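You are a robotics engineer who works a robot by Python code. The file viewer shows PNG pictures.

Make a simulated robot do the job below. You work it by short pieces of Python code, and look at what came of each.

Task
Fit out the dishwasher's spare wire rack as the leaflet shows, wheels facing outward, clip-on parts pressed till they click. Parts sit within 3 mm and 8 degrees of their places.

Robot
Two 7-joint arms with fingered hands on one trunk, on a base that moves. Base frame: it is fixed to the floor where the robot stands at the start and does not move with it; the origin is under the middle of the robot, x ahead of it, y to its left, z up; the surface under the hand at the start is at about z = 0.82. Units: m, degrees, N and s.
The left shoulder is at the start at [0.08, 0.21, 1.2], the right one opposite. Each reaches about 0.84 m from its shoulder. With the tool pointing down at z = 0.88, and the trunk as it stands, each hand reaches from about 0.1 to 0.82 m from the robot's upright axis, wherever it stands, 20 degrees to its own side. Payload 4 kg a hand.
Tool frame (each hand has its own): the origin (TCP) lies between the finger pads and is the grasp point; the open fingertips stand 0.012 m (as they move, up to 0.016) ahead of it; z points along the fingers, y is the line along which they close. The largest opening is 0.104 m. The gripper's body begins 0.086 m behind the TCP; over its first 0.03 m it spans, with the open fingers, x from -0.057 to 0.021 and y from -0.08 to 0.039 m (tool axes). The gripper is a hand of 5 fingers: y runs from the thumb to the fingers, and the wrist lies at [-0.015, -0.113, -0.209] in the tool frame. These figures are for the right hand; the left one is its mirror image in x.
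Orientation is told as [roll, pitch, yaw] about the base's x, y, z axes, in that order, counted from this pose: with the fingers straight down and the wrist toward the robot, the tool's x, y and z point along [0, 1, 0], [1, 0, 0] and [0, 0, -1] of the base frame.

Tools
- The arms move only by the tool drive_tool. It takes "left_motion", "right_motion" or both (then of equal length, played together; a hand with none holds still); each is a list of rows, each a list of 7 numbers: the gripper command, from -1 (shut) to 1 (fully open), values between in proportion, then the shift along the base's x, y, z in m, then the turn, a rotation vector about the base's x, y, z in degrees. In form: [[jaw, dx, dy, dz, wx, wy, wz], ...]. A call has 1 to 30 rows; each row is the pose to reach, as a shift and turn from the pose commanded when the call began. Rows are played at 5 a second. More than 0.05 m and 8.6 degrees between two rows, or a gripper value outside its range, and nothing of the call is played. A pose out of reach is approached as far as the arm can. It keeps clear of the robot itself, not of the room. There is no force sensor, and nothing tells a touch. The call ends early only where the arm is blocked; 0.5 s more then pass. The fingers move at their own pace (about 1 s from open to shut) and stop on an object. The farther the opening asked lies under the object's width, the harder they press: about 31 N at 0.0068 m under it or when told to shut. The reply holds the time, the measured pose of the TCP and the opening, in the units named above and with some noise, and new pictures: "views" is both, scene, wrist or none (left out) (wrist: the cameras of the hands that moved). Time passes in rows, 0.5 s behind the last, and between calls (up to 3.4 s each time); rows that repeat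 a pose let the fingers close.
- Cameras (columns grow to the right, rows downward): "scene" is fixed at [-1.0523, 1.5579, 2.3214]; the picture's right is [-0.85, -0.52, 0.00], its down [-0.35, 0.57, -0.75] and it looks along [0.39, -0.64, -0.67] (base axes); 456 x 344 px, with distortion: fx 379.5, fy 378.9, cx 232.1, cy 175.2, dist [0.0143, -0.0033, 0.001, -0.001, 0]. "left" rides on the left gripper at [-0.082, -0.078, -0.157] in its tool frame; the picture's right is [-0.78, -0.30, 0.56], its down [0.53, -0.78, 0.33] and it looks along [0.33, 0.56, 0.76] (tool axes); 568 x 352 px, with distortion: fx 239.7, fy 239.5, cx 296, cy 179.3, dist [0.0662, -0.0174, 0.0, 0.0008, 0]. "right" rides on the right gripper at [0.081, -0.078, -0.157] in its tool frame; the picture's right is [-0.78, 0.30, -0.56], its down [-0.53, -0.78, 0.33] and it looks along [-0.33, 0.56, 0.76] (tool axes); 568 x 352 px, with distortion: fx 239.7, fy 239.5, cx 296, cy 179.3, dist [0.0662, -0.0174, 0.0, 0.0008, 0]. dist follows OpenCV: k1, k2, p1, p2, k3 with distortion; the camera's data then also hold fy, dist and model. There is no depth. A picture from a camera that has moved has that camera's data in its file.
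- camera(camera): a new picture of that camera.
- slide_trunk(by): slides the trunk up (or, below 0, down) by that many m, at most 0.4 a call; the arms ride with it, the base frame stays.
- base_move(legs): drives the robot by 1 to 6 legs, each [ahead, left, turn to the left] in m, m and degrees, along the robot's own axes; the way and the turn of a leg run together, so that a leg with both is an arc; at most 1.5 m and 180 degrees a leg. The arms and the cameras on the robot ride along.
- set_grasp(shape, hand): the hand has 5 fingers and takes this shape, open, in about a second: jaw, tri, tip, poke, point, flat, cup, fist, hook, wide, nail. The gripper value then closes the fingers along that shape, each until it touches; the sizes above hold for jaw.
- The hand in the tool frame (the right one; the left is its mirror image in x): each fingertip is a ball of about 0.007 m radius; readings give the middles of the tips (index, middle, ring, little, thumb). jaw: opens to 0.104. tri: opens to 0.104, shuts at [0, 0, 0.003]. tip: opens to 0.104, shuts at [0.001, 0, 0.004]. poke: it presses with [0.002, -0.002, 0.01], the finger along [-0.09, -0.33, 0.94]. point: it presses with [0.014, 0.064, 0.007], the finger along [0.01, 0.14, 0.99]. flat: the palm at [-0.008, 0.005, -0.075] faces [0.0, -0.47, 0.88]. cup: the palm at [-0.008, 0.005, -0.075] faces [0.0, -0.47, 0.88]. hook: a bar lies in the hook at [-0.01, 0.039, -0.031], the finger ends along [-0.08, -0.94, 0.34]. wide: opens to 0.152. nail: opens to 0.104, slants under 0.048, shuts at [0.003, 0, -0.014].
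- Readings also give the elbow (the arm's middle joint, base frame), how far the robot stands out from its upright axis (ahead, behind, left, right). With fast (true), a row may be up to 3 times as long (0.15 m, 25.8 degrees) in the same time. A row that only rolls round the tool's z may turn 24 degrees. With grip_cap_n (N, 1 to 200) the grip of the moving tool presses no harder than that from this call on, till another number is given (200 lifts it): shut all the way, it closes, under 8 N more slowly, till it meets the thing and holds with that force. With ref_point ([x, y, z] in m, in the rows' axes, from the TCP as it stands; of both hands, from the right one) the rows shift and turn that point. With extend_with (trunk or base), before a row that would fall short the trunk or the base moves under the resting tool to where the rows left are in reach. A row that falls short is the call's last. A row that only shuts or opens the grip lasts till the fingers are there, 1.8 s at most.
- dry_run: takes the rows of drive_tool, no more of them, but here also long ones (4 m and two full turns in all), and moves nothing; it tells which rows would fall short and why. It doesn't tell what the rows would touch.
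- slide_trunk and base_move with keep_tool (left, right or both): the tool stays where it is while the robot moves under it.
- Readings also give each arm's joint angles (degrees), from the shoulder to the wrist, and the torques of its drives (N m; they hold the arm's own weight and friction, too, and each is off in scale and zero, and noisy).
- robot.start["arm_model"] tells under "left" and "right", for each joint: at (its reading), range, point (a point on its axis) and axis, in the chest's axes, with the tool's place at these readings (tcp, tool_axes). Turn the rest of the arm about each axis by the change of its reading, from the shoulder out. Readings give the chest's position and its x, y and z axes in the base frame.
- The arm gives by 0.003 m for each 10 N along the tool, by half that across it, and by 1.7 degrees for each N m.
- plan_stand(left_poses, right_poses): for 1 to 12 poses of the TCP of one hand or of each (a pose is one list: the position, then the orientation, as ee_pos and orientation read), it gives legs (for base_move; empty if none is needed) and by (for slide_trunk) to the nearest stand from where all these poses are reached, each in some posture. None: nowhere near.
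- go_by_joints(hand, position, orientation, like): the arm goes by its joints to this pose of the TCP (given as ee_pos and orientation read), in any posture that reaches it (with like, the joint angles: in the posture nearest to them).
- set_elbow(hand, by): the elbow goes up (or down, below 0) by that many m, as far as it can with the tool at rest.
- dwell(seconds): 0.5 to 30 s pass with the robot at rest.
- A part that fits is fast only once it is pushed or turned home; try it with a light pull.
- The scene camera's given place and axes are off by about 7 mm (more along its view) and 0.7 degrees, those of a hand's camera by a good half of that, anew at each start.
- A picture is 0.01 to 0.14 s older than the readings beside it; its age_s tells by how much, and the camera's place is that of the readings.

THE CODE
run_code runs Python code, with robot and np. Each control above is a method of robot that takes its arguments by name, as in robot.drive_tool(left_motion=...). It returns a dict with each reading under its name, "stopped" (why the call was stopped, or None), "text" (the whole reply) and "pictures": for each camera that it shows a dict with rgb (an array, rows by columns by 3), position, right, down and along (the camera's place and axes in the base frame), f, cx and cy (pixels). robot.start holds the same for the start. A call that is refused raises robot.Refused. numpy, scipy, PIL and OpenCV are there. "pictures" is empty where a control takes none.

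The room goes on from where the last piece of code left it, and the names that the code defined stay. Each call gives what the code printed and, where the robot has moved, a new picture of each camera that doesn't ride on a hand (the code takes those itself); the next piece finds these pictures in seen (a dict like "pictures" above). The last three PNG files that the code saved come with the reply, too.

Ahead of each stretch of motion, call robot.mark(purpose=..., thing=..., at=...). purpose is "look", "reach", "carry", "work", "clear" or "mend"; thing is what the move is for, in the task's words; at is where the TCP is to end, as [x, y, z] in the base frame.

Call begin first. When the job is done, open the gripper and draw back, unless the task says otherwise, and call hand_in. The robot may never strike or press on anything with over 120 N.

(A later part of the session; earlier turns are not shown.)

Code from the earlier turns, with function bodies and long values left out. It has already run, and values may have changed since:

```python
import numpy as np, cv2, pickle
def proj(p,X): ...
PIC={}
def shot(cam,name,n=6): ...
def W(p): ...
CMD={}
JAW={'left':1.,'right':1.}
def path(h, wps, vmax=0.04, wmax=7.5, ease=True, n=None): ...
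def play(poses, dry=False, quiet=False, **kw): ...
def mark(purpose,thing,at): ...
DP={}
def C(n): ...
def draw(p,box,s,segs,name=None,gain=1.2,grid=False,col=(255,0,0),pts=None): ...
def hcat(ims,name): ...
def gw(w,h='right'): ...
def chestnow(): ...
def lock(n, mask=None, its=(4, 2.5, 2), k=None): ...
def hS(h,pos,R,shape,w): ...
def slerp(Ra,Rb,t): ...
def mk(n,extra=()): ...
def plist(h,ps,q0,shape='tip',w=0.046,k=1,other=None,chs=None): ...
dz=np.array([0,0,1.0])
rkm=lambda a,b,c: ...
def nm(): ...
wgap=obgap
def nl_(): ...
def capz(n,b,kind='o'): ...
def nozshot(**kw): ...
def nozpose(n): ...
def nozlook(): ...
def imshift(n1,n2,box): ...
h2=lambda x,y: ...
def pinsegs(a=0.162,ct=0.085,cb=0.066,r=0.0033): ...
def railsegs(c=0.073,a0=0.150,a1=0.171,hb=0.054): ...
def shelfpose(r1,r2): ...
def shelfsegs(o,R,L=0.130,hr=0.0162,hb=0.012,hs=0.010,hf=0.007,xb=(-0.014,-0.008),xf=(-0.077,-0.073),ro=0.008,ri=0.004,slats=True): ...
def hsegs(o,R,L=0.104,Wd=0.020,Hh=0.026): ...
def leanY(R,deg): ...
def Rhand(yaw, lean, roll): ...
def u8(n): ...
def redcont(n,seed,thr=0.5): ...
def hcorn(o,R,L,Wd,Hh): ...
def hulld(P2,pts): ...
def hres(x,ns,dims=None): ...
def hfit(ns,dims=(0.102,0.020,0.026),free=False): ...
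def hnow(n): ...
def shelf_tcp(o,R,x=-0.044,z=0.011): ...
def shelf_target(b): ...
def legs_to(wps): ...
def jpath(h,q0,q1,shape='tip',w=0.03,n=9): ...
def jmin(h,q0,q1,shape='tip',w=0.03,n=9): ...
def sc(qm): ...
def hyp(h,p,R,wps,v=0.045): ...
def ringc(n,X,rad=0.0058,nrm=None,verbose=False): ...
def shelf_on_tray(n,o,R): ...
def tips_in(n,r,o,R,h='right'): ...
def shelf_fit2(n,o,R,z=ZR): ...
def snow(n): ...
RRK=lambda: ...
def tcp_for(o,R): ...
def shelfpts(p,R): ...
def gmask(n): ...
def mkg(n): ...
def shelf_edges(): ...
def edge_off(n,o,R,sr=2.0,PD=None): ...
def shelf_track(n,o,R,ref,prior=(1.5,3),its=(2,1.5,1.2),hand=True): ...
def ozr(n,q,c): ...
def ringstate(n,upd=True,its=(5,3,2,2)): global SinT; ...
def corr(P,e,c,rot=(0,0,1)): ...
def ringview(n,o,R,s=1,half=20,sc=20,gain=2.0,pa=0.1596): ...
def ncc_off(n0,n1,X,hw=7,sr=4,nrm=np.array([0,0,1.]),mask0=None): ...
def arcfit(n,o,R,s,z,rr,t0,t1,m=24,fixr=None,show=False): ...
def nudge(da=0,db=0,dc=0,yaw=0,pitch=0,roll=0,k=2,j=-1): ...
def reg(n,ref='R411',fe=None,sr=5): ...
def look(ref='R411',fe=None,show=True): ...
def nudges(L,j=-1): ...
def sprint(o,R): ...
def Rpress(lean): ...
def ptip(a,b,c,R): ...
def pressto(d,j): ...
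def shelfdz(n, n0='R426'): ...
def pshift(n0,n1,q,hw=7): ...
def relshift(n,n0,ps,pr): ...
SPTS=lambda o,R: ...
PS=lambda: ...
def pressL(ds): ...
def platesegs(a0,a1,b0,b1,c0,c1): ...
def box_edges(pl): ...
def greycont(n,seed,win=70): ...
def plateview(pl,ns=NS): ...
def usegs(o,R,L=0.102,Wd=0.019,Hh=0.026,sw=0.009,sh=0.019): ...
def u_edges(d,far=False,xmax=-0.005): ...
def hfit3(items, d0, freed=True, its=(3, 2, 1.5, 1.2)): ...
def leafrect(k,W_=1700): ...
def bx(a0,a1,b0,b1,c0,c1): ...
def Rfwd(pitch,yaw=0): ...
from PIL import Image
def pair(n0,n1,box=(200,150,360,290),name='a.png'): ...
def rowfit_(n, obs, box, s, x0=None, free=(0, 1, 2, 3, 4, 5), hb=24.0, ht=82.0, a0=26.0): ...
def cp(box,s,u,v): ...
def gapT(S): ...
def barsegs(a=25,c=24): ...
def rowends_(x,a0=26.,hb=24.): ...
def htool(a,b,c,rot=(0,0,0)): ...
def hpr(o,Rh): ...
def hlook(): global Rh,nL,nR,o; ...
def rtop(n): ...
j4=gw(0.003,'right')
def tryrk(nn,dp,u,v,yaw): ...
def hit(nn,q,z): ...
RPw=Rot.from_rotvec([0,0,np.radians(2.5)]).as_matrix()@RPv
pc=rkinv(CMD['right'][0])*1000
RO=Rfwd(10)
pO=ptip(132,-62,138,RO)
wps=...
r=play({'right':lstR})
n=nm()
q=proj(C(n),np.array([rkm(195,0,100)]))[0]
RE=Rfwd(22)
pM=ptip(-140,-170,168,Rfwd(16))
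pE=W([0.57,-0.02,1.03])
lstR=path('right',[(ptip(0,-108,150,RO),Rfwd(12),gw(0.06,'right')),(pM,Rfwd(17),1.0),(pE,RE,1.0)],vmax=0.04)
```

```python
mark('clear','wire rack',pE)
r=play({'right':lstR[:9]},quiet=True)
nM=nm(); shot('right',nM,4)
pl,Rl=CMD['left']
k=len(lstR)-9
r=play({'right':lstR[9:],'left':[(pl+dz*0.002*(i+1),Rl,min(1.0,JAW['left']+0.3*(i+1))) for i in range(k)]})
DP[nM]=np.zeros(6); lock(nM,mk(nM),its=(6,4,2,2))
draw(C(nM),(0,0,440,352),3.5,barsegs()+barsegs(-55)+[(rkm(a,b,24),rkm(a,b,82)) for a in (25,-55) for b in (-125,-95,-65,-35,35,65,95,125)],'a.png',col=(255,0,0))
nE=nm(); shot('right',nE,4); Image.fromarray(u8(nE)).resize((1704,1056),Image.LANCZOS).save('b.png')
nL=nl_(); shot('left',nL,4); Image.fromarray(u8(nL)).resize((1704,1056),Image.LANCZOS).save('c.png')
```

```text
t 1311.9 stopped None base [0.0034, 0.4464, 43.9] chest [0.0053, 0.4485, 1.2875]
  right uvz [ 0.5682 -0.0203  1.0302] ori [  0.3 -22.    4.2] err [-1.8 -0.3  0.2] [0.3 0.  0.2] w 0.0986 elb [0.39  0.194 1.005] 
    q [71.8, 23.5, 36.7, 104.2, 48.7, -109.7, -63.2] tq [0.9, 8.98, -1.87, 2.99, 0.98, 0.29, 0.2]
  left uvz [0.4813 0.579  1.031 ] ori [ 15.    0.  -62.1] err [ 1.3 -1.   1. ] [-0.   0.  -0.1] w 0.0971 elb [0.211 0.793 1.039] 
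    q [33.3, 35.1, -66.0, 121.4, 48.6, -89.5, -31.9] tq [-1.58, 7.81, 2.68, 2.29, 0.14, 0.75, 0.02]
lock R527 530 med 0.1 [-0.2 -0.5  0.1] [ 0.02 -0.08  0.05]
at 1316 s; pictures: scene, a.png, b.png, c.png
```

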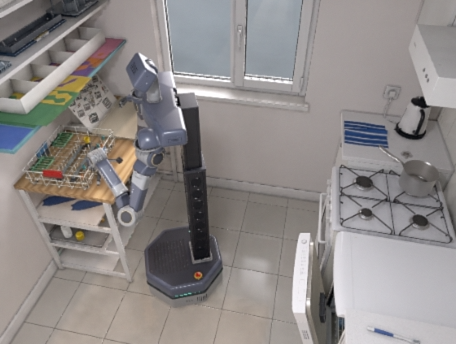

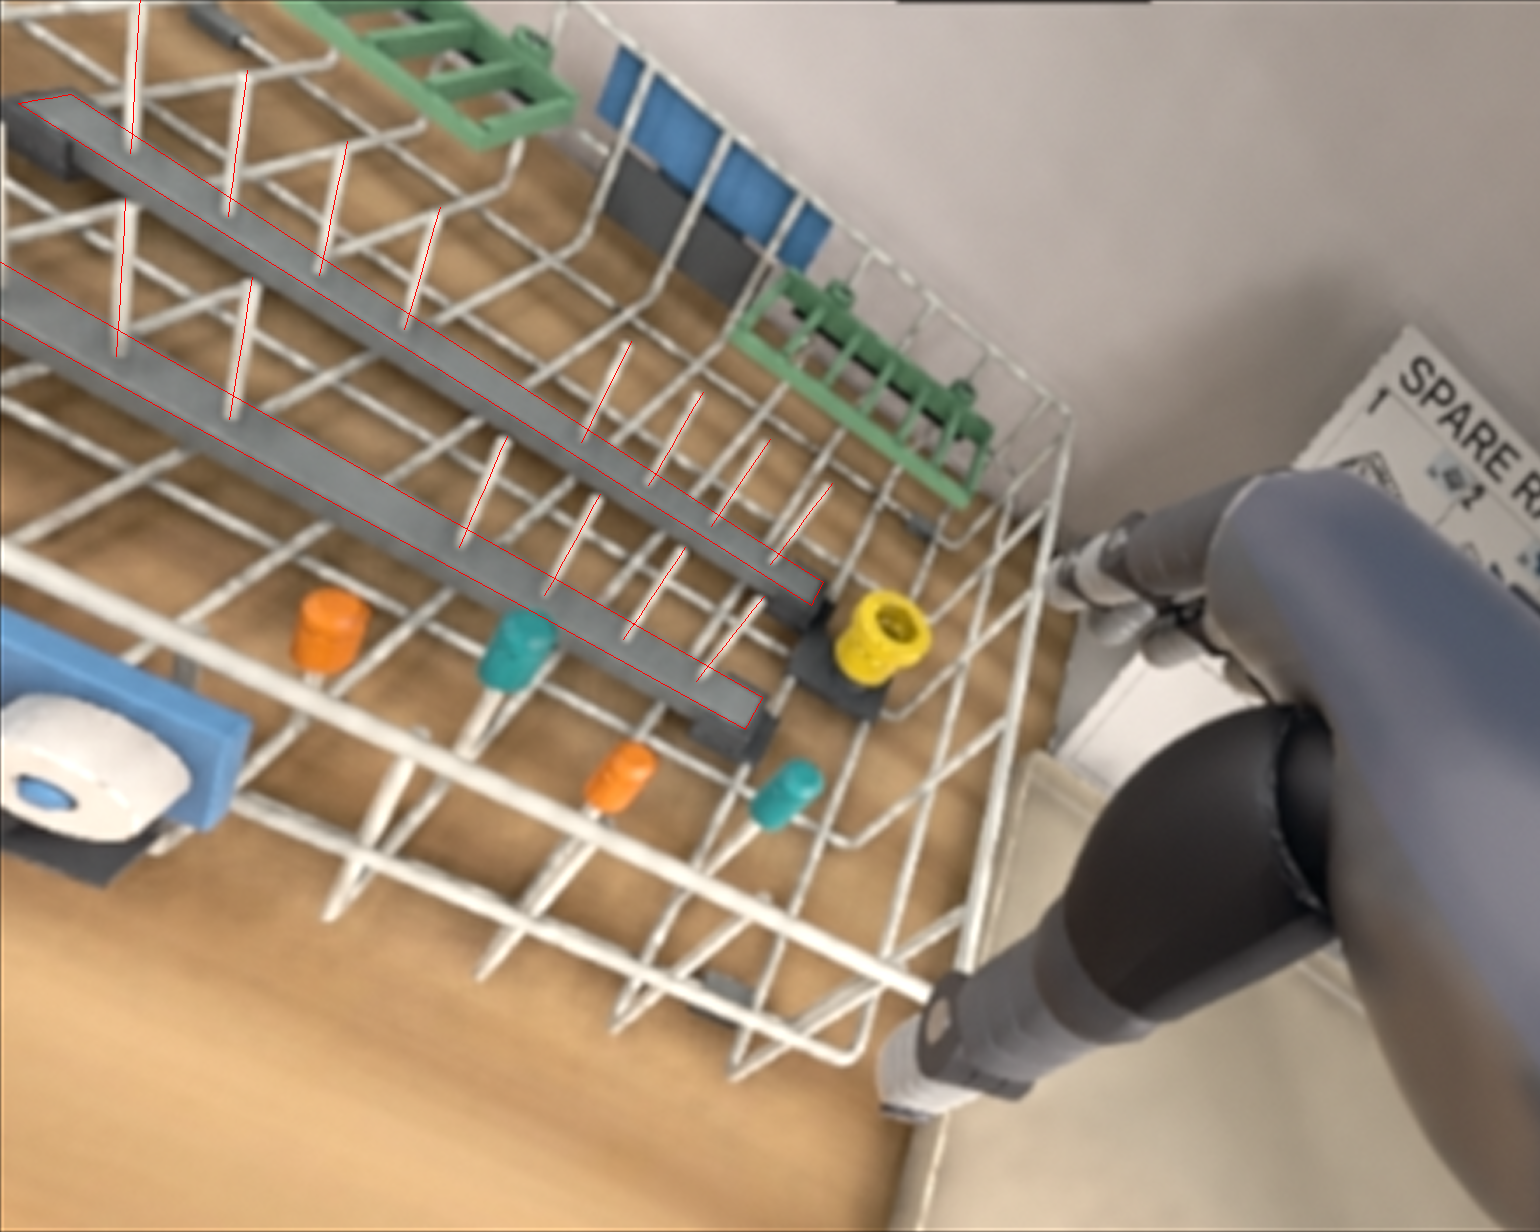

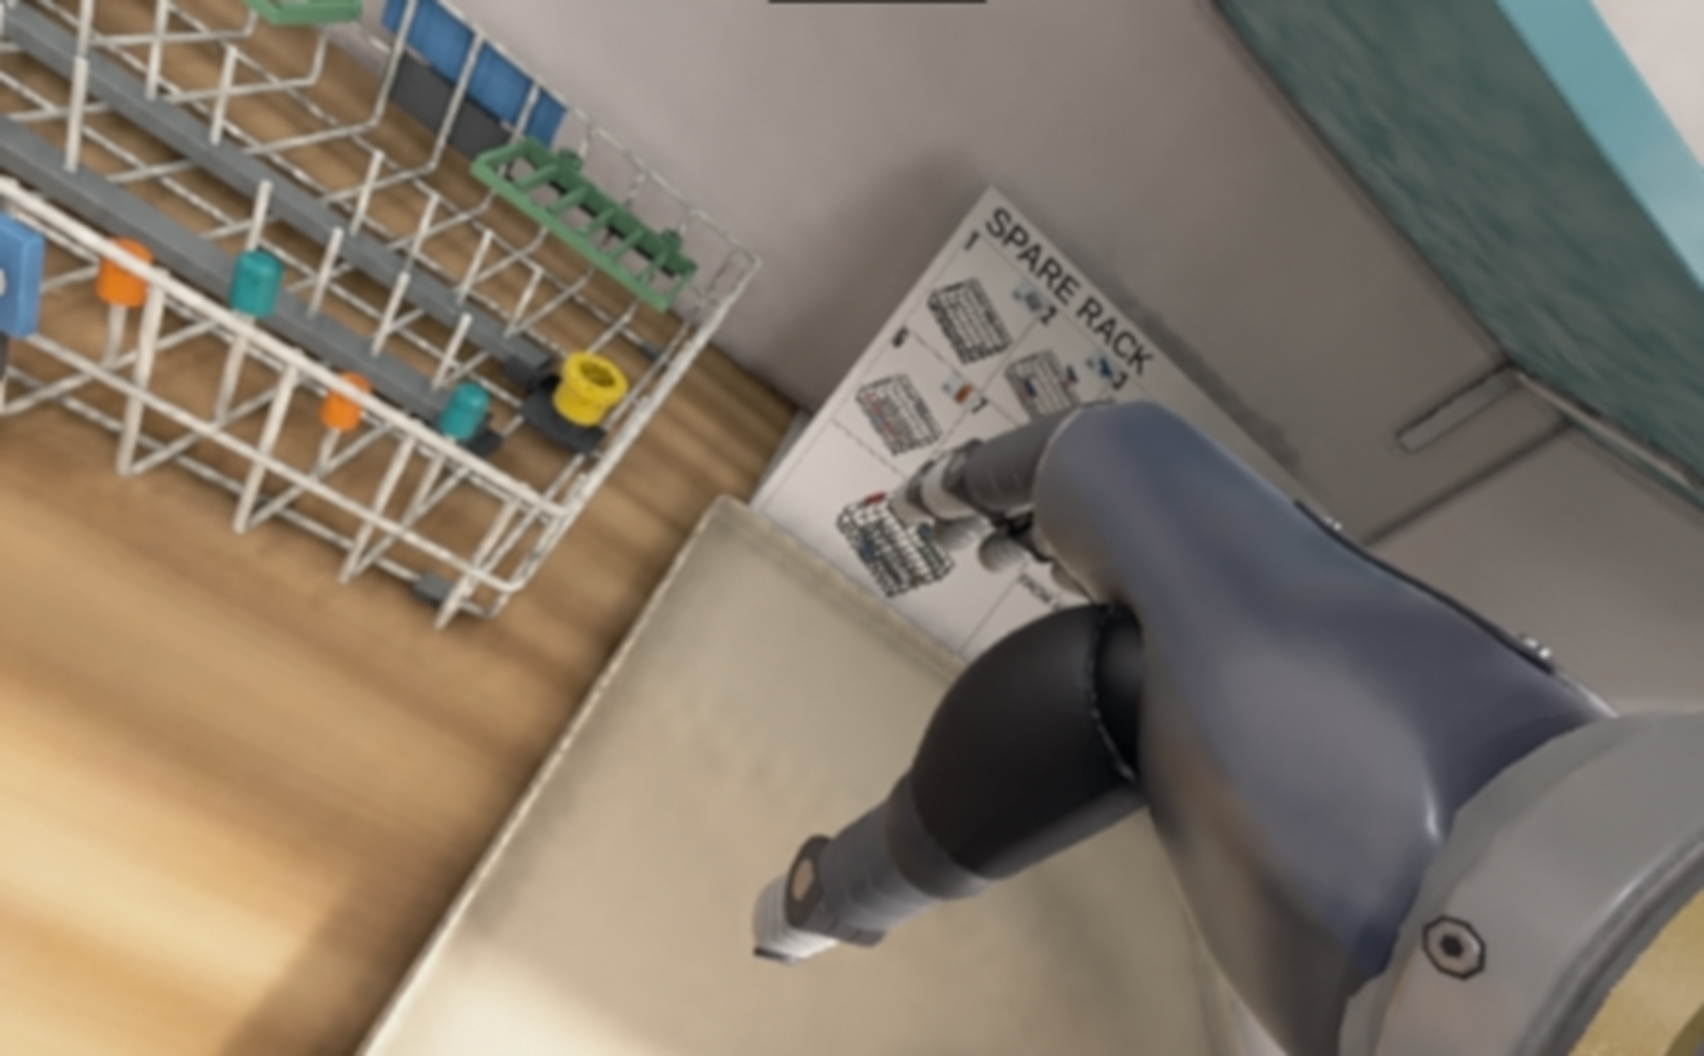

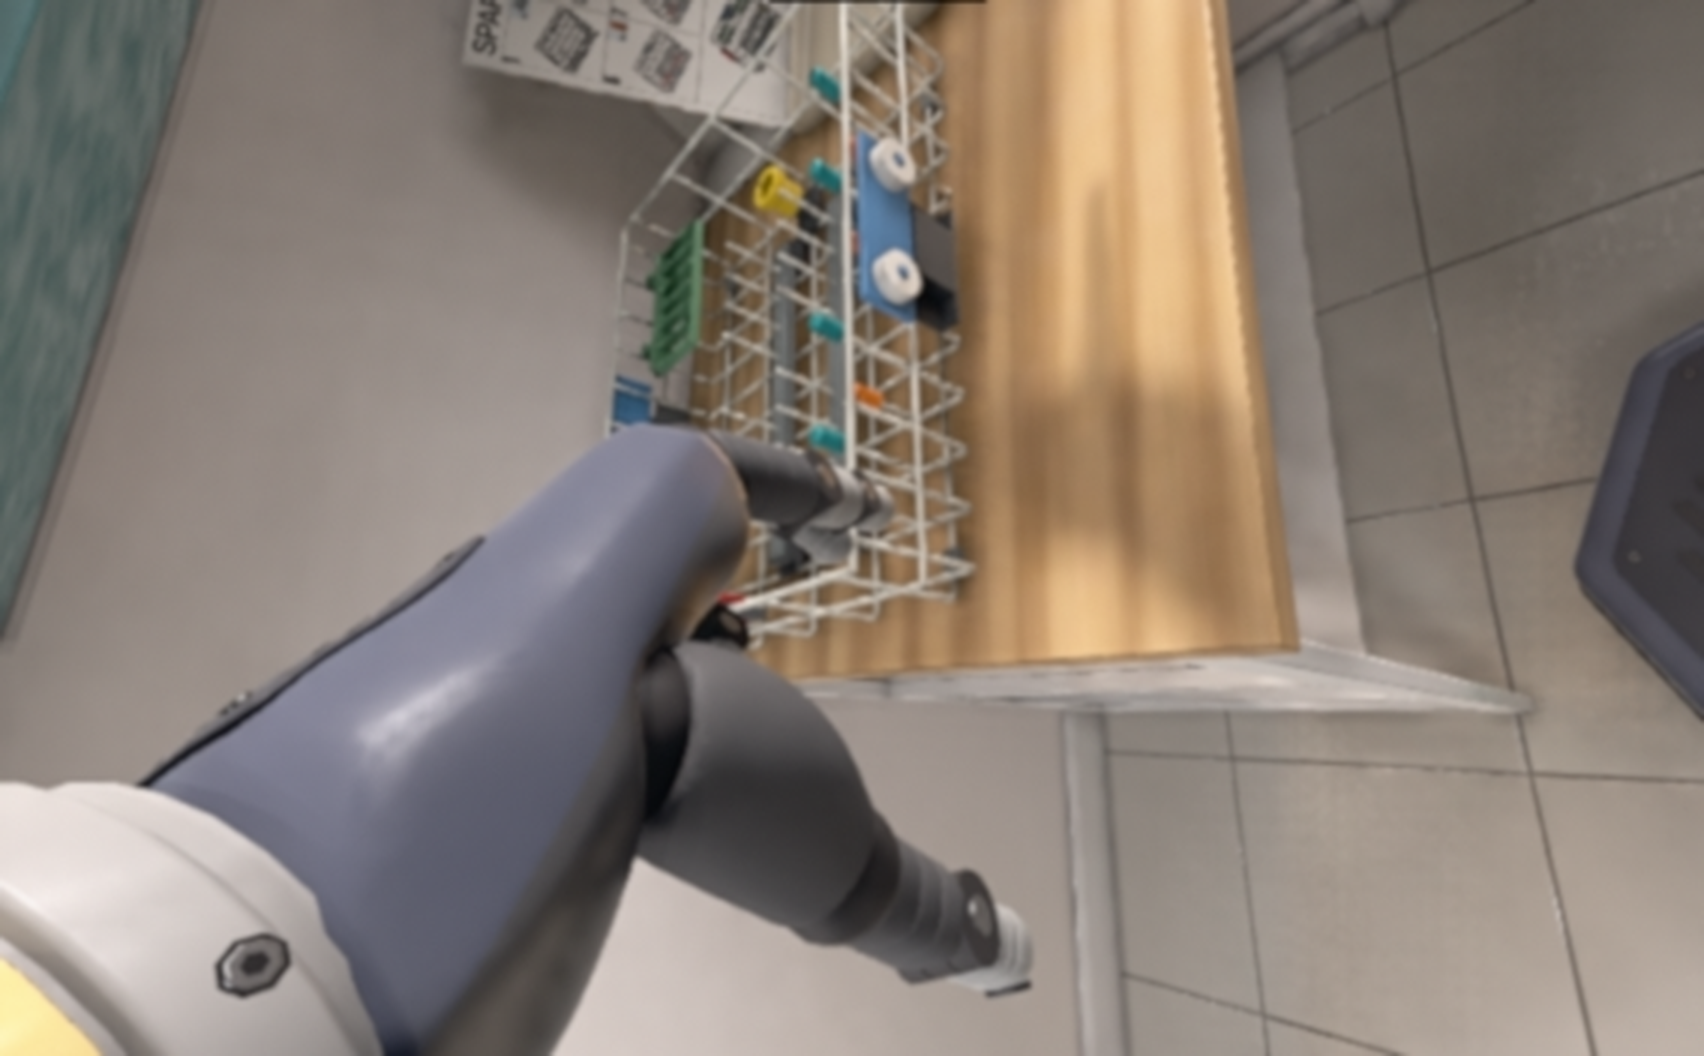

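```python
DP[nL]=np.zeros(6); lock(nL,mk(nL),its=(6,4,2,2))
q=proj(C(nL),np.array([rkm(-186,0,90)]))[0]
bx_=(int(q[0]-45),int(q[1]-45),int(q[0]+45),int(q[1]+50))
hcat([draw(C(nL),bx_,9,list(platesegs(-189,-183,-57,57,70,109)),None,col=(255,0,0)),draw(C(nL),bx_,9,[],None)],'a.png')
s=robot.camera(camera='scene')['pictures']['scene']['rgb']
A=Image.fromarray(np.asarray(PIC['S0']['rgb']).astype(np.uint8)).resize((912,688),Image.LANCZOS); B=Image.fromarray(s).resize((912,688),Image.LANCZOS)
im=Image.new('RGB',(1824,688)); im.paste(A,(0,0)); im.paste(B,(912,0)); im.save('b.png')
A=Image.fromarray(np.asarray(PIC['S0']['rgb']).astype(np.uint8)).crop((0,60,170,270)).resize((850,1050),Image.LANCZOS); B=Image.fromarray(s).crop((0,60,170,270)).resize((850,1050),Image.LANCZOS)
im=Image.new('RGB',(1700,1050)); im.paste(A,(0,0)); im.paste(B,(850,0)); im.save('c.png')
```

```text
lock L267 226 med 0.13 [-1.3 -0.6  1.6] [0.05 0.01 0.05]
at 1318 s; pictures: a.png, b.png, c.png
```

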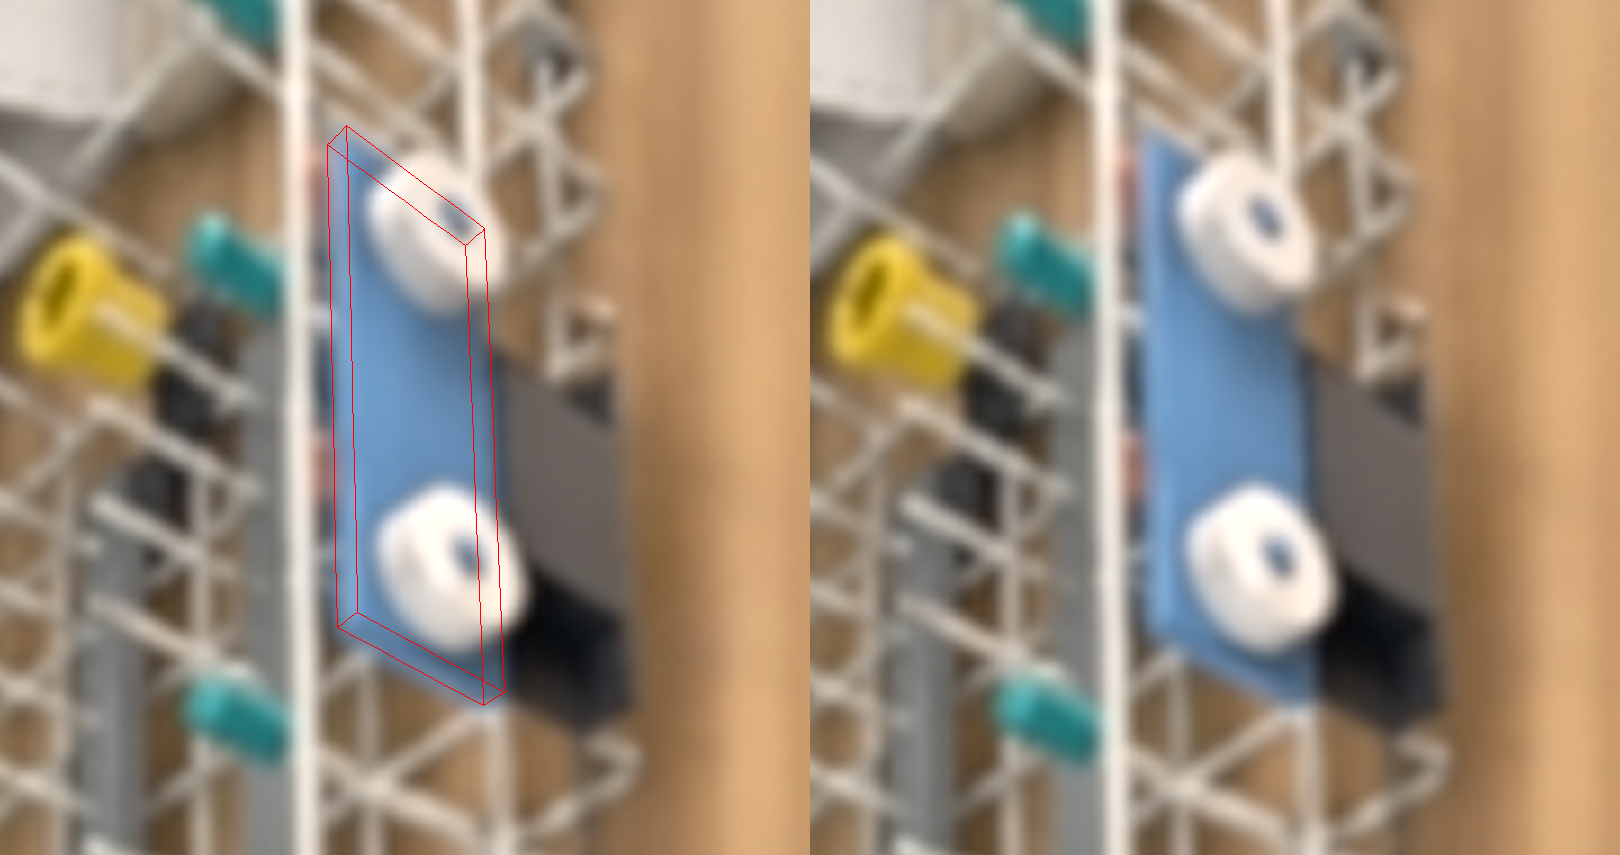

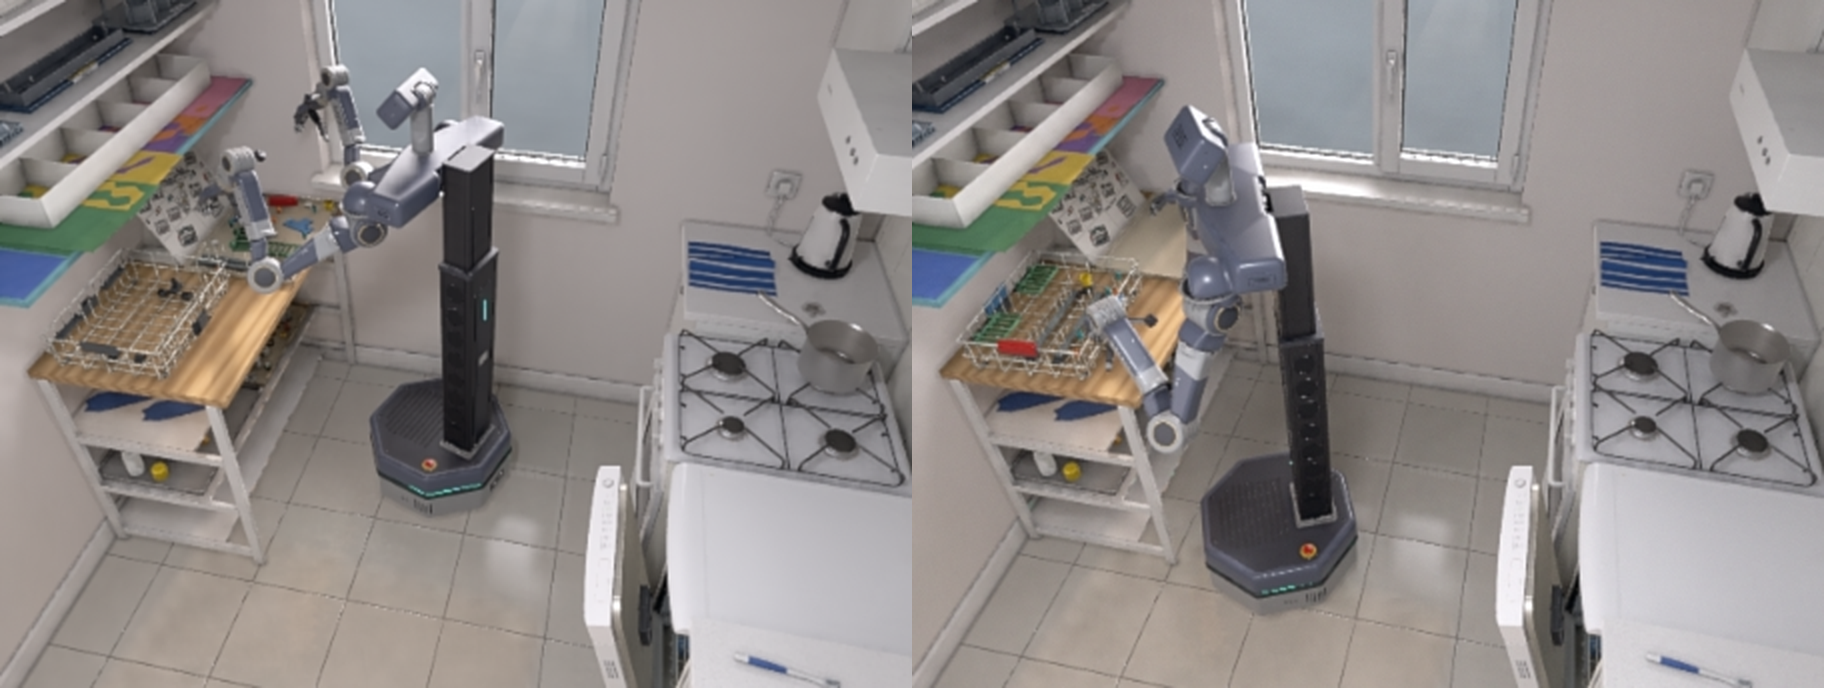

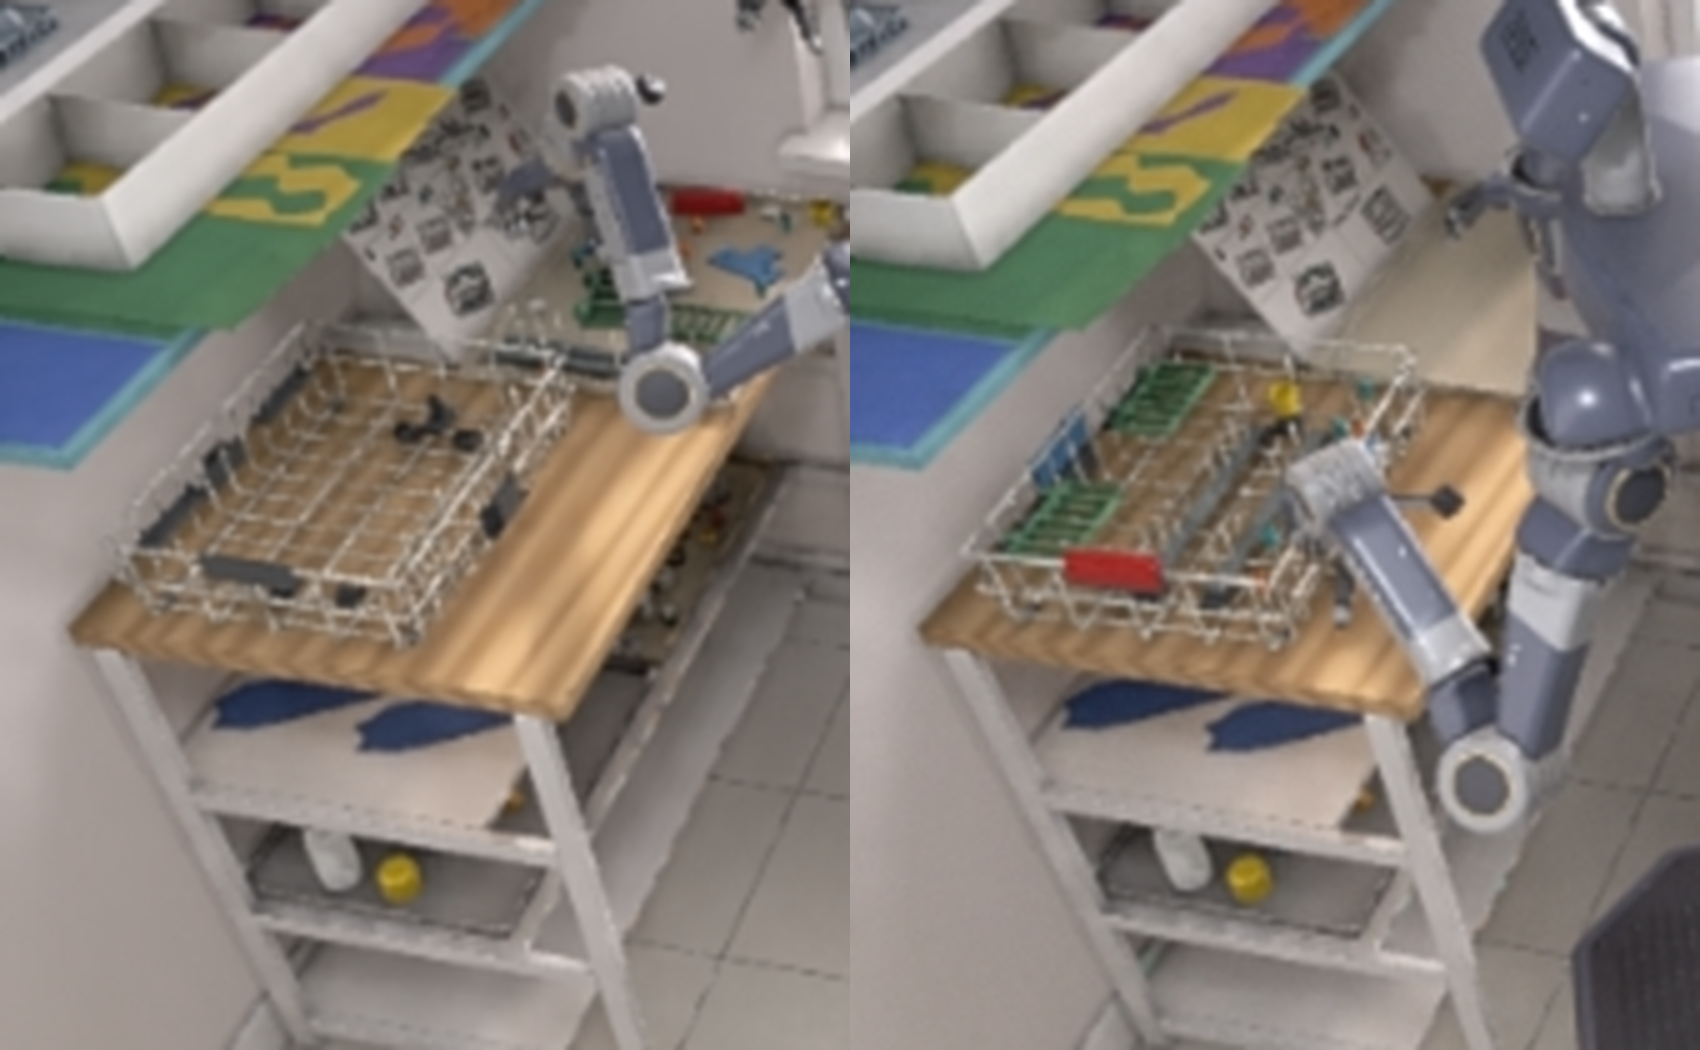

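Request:
hand_in()

```text
Handed in.
```

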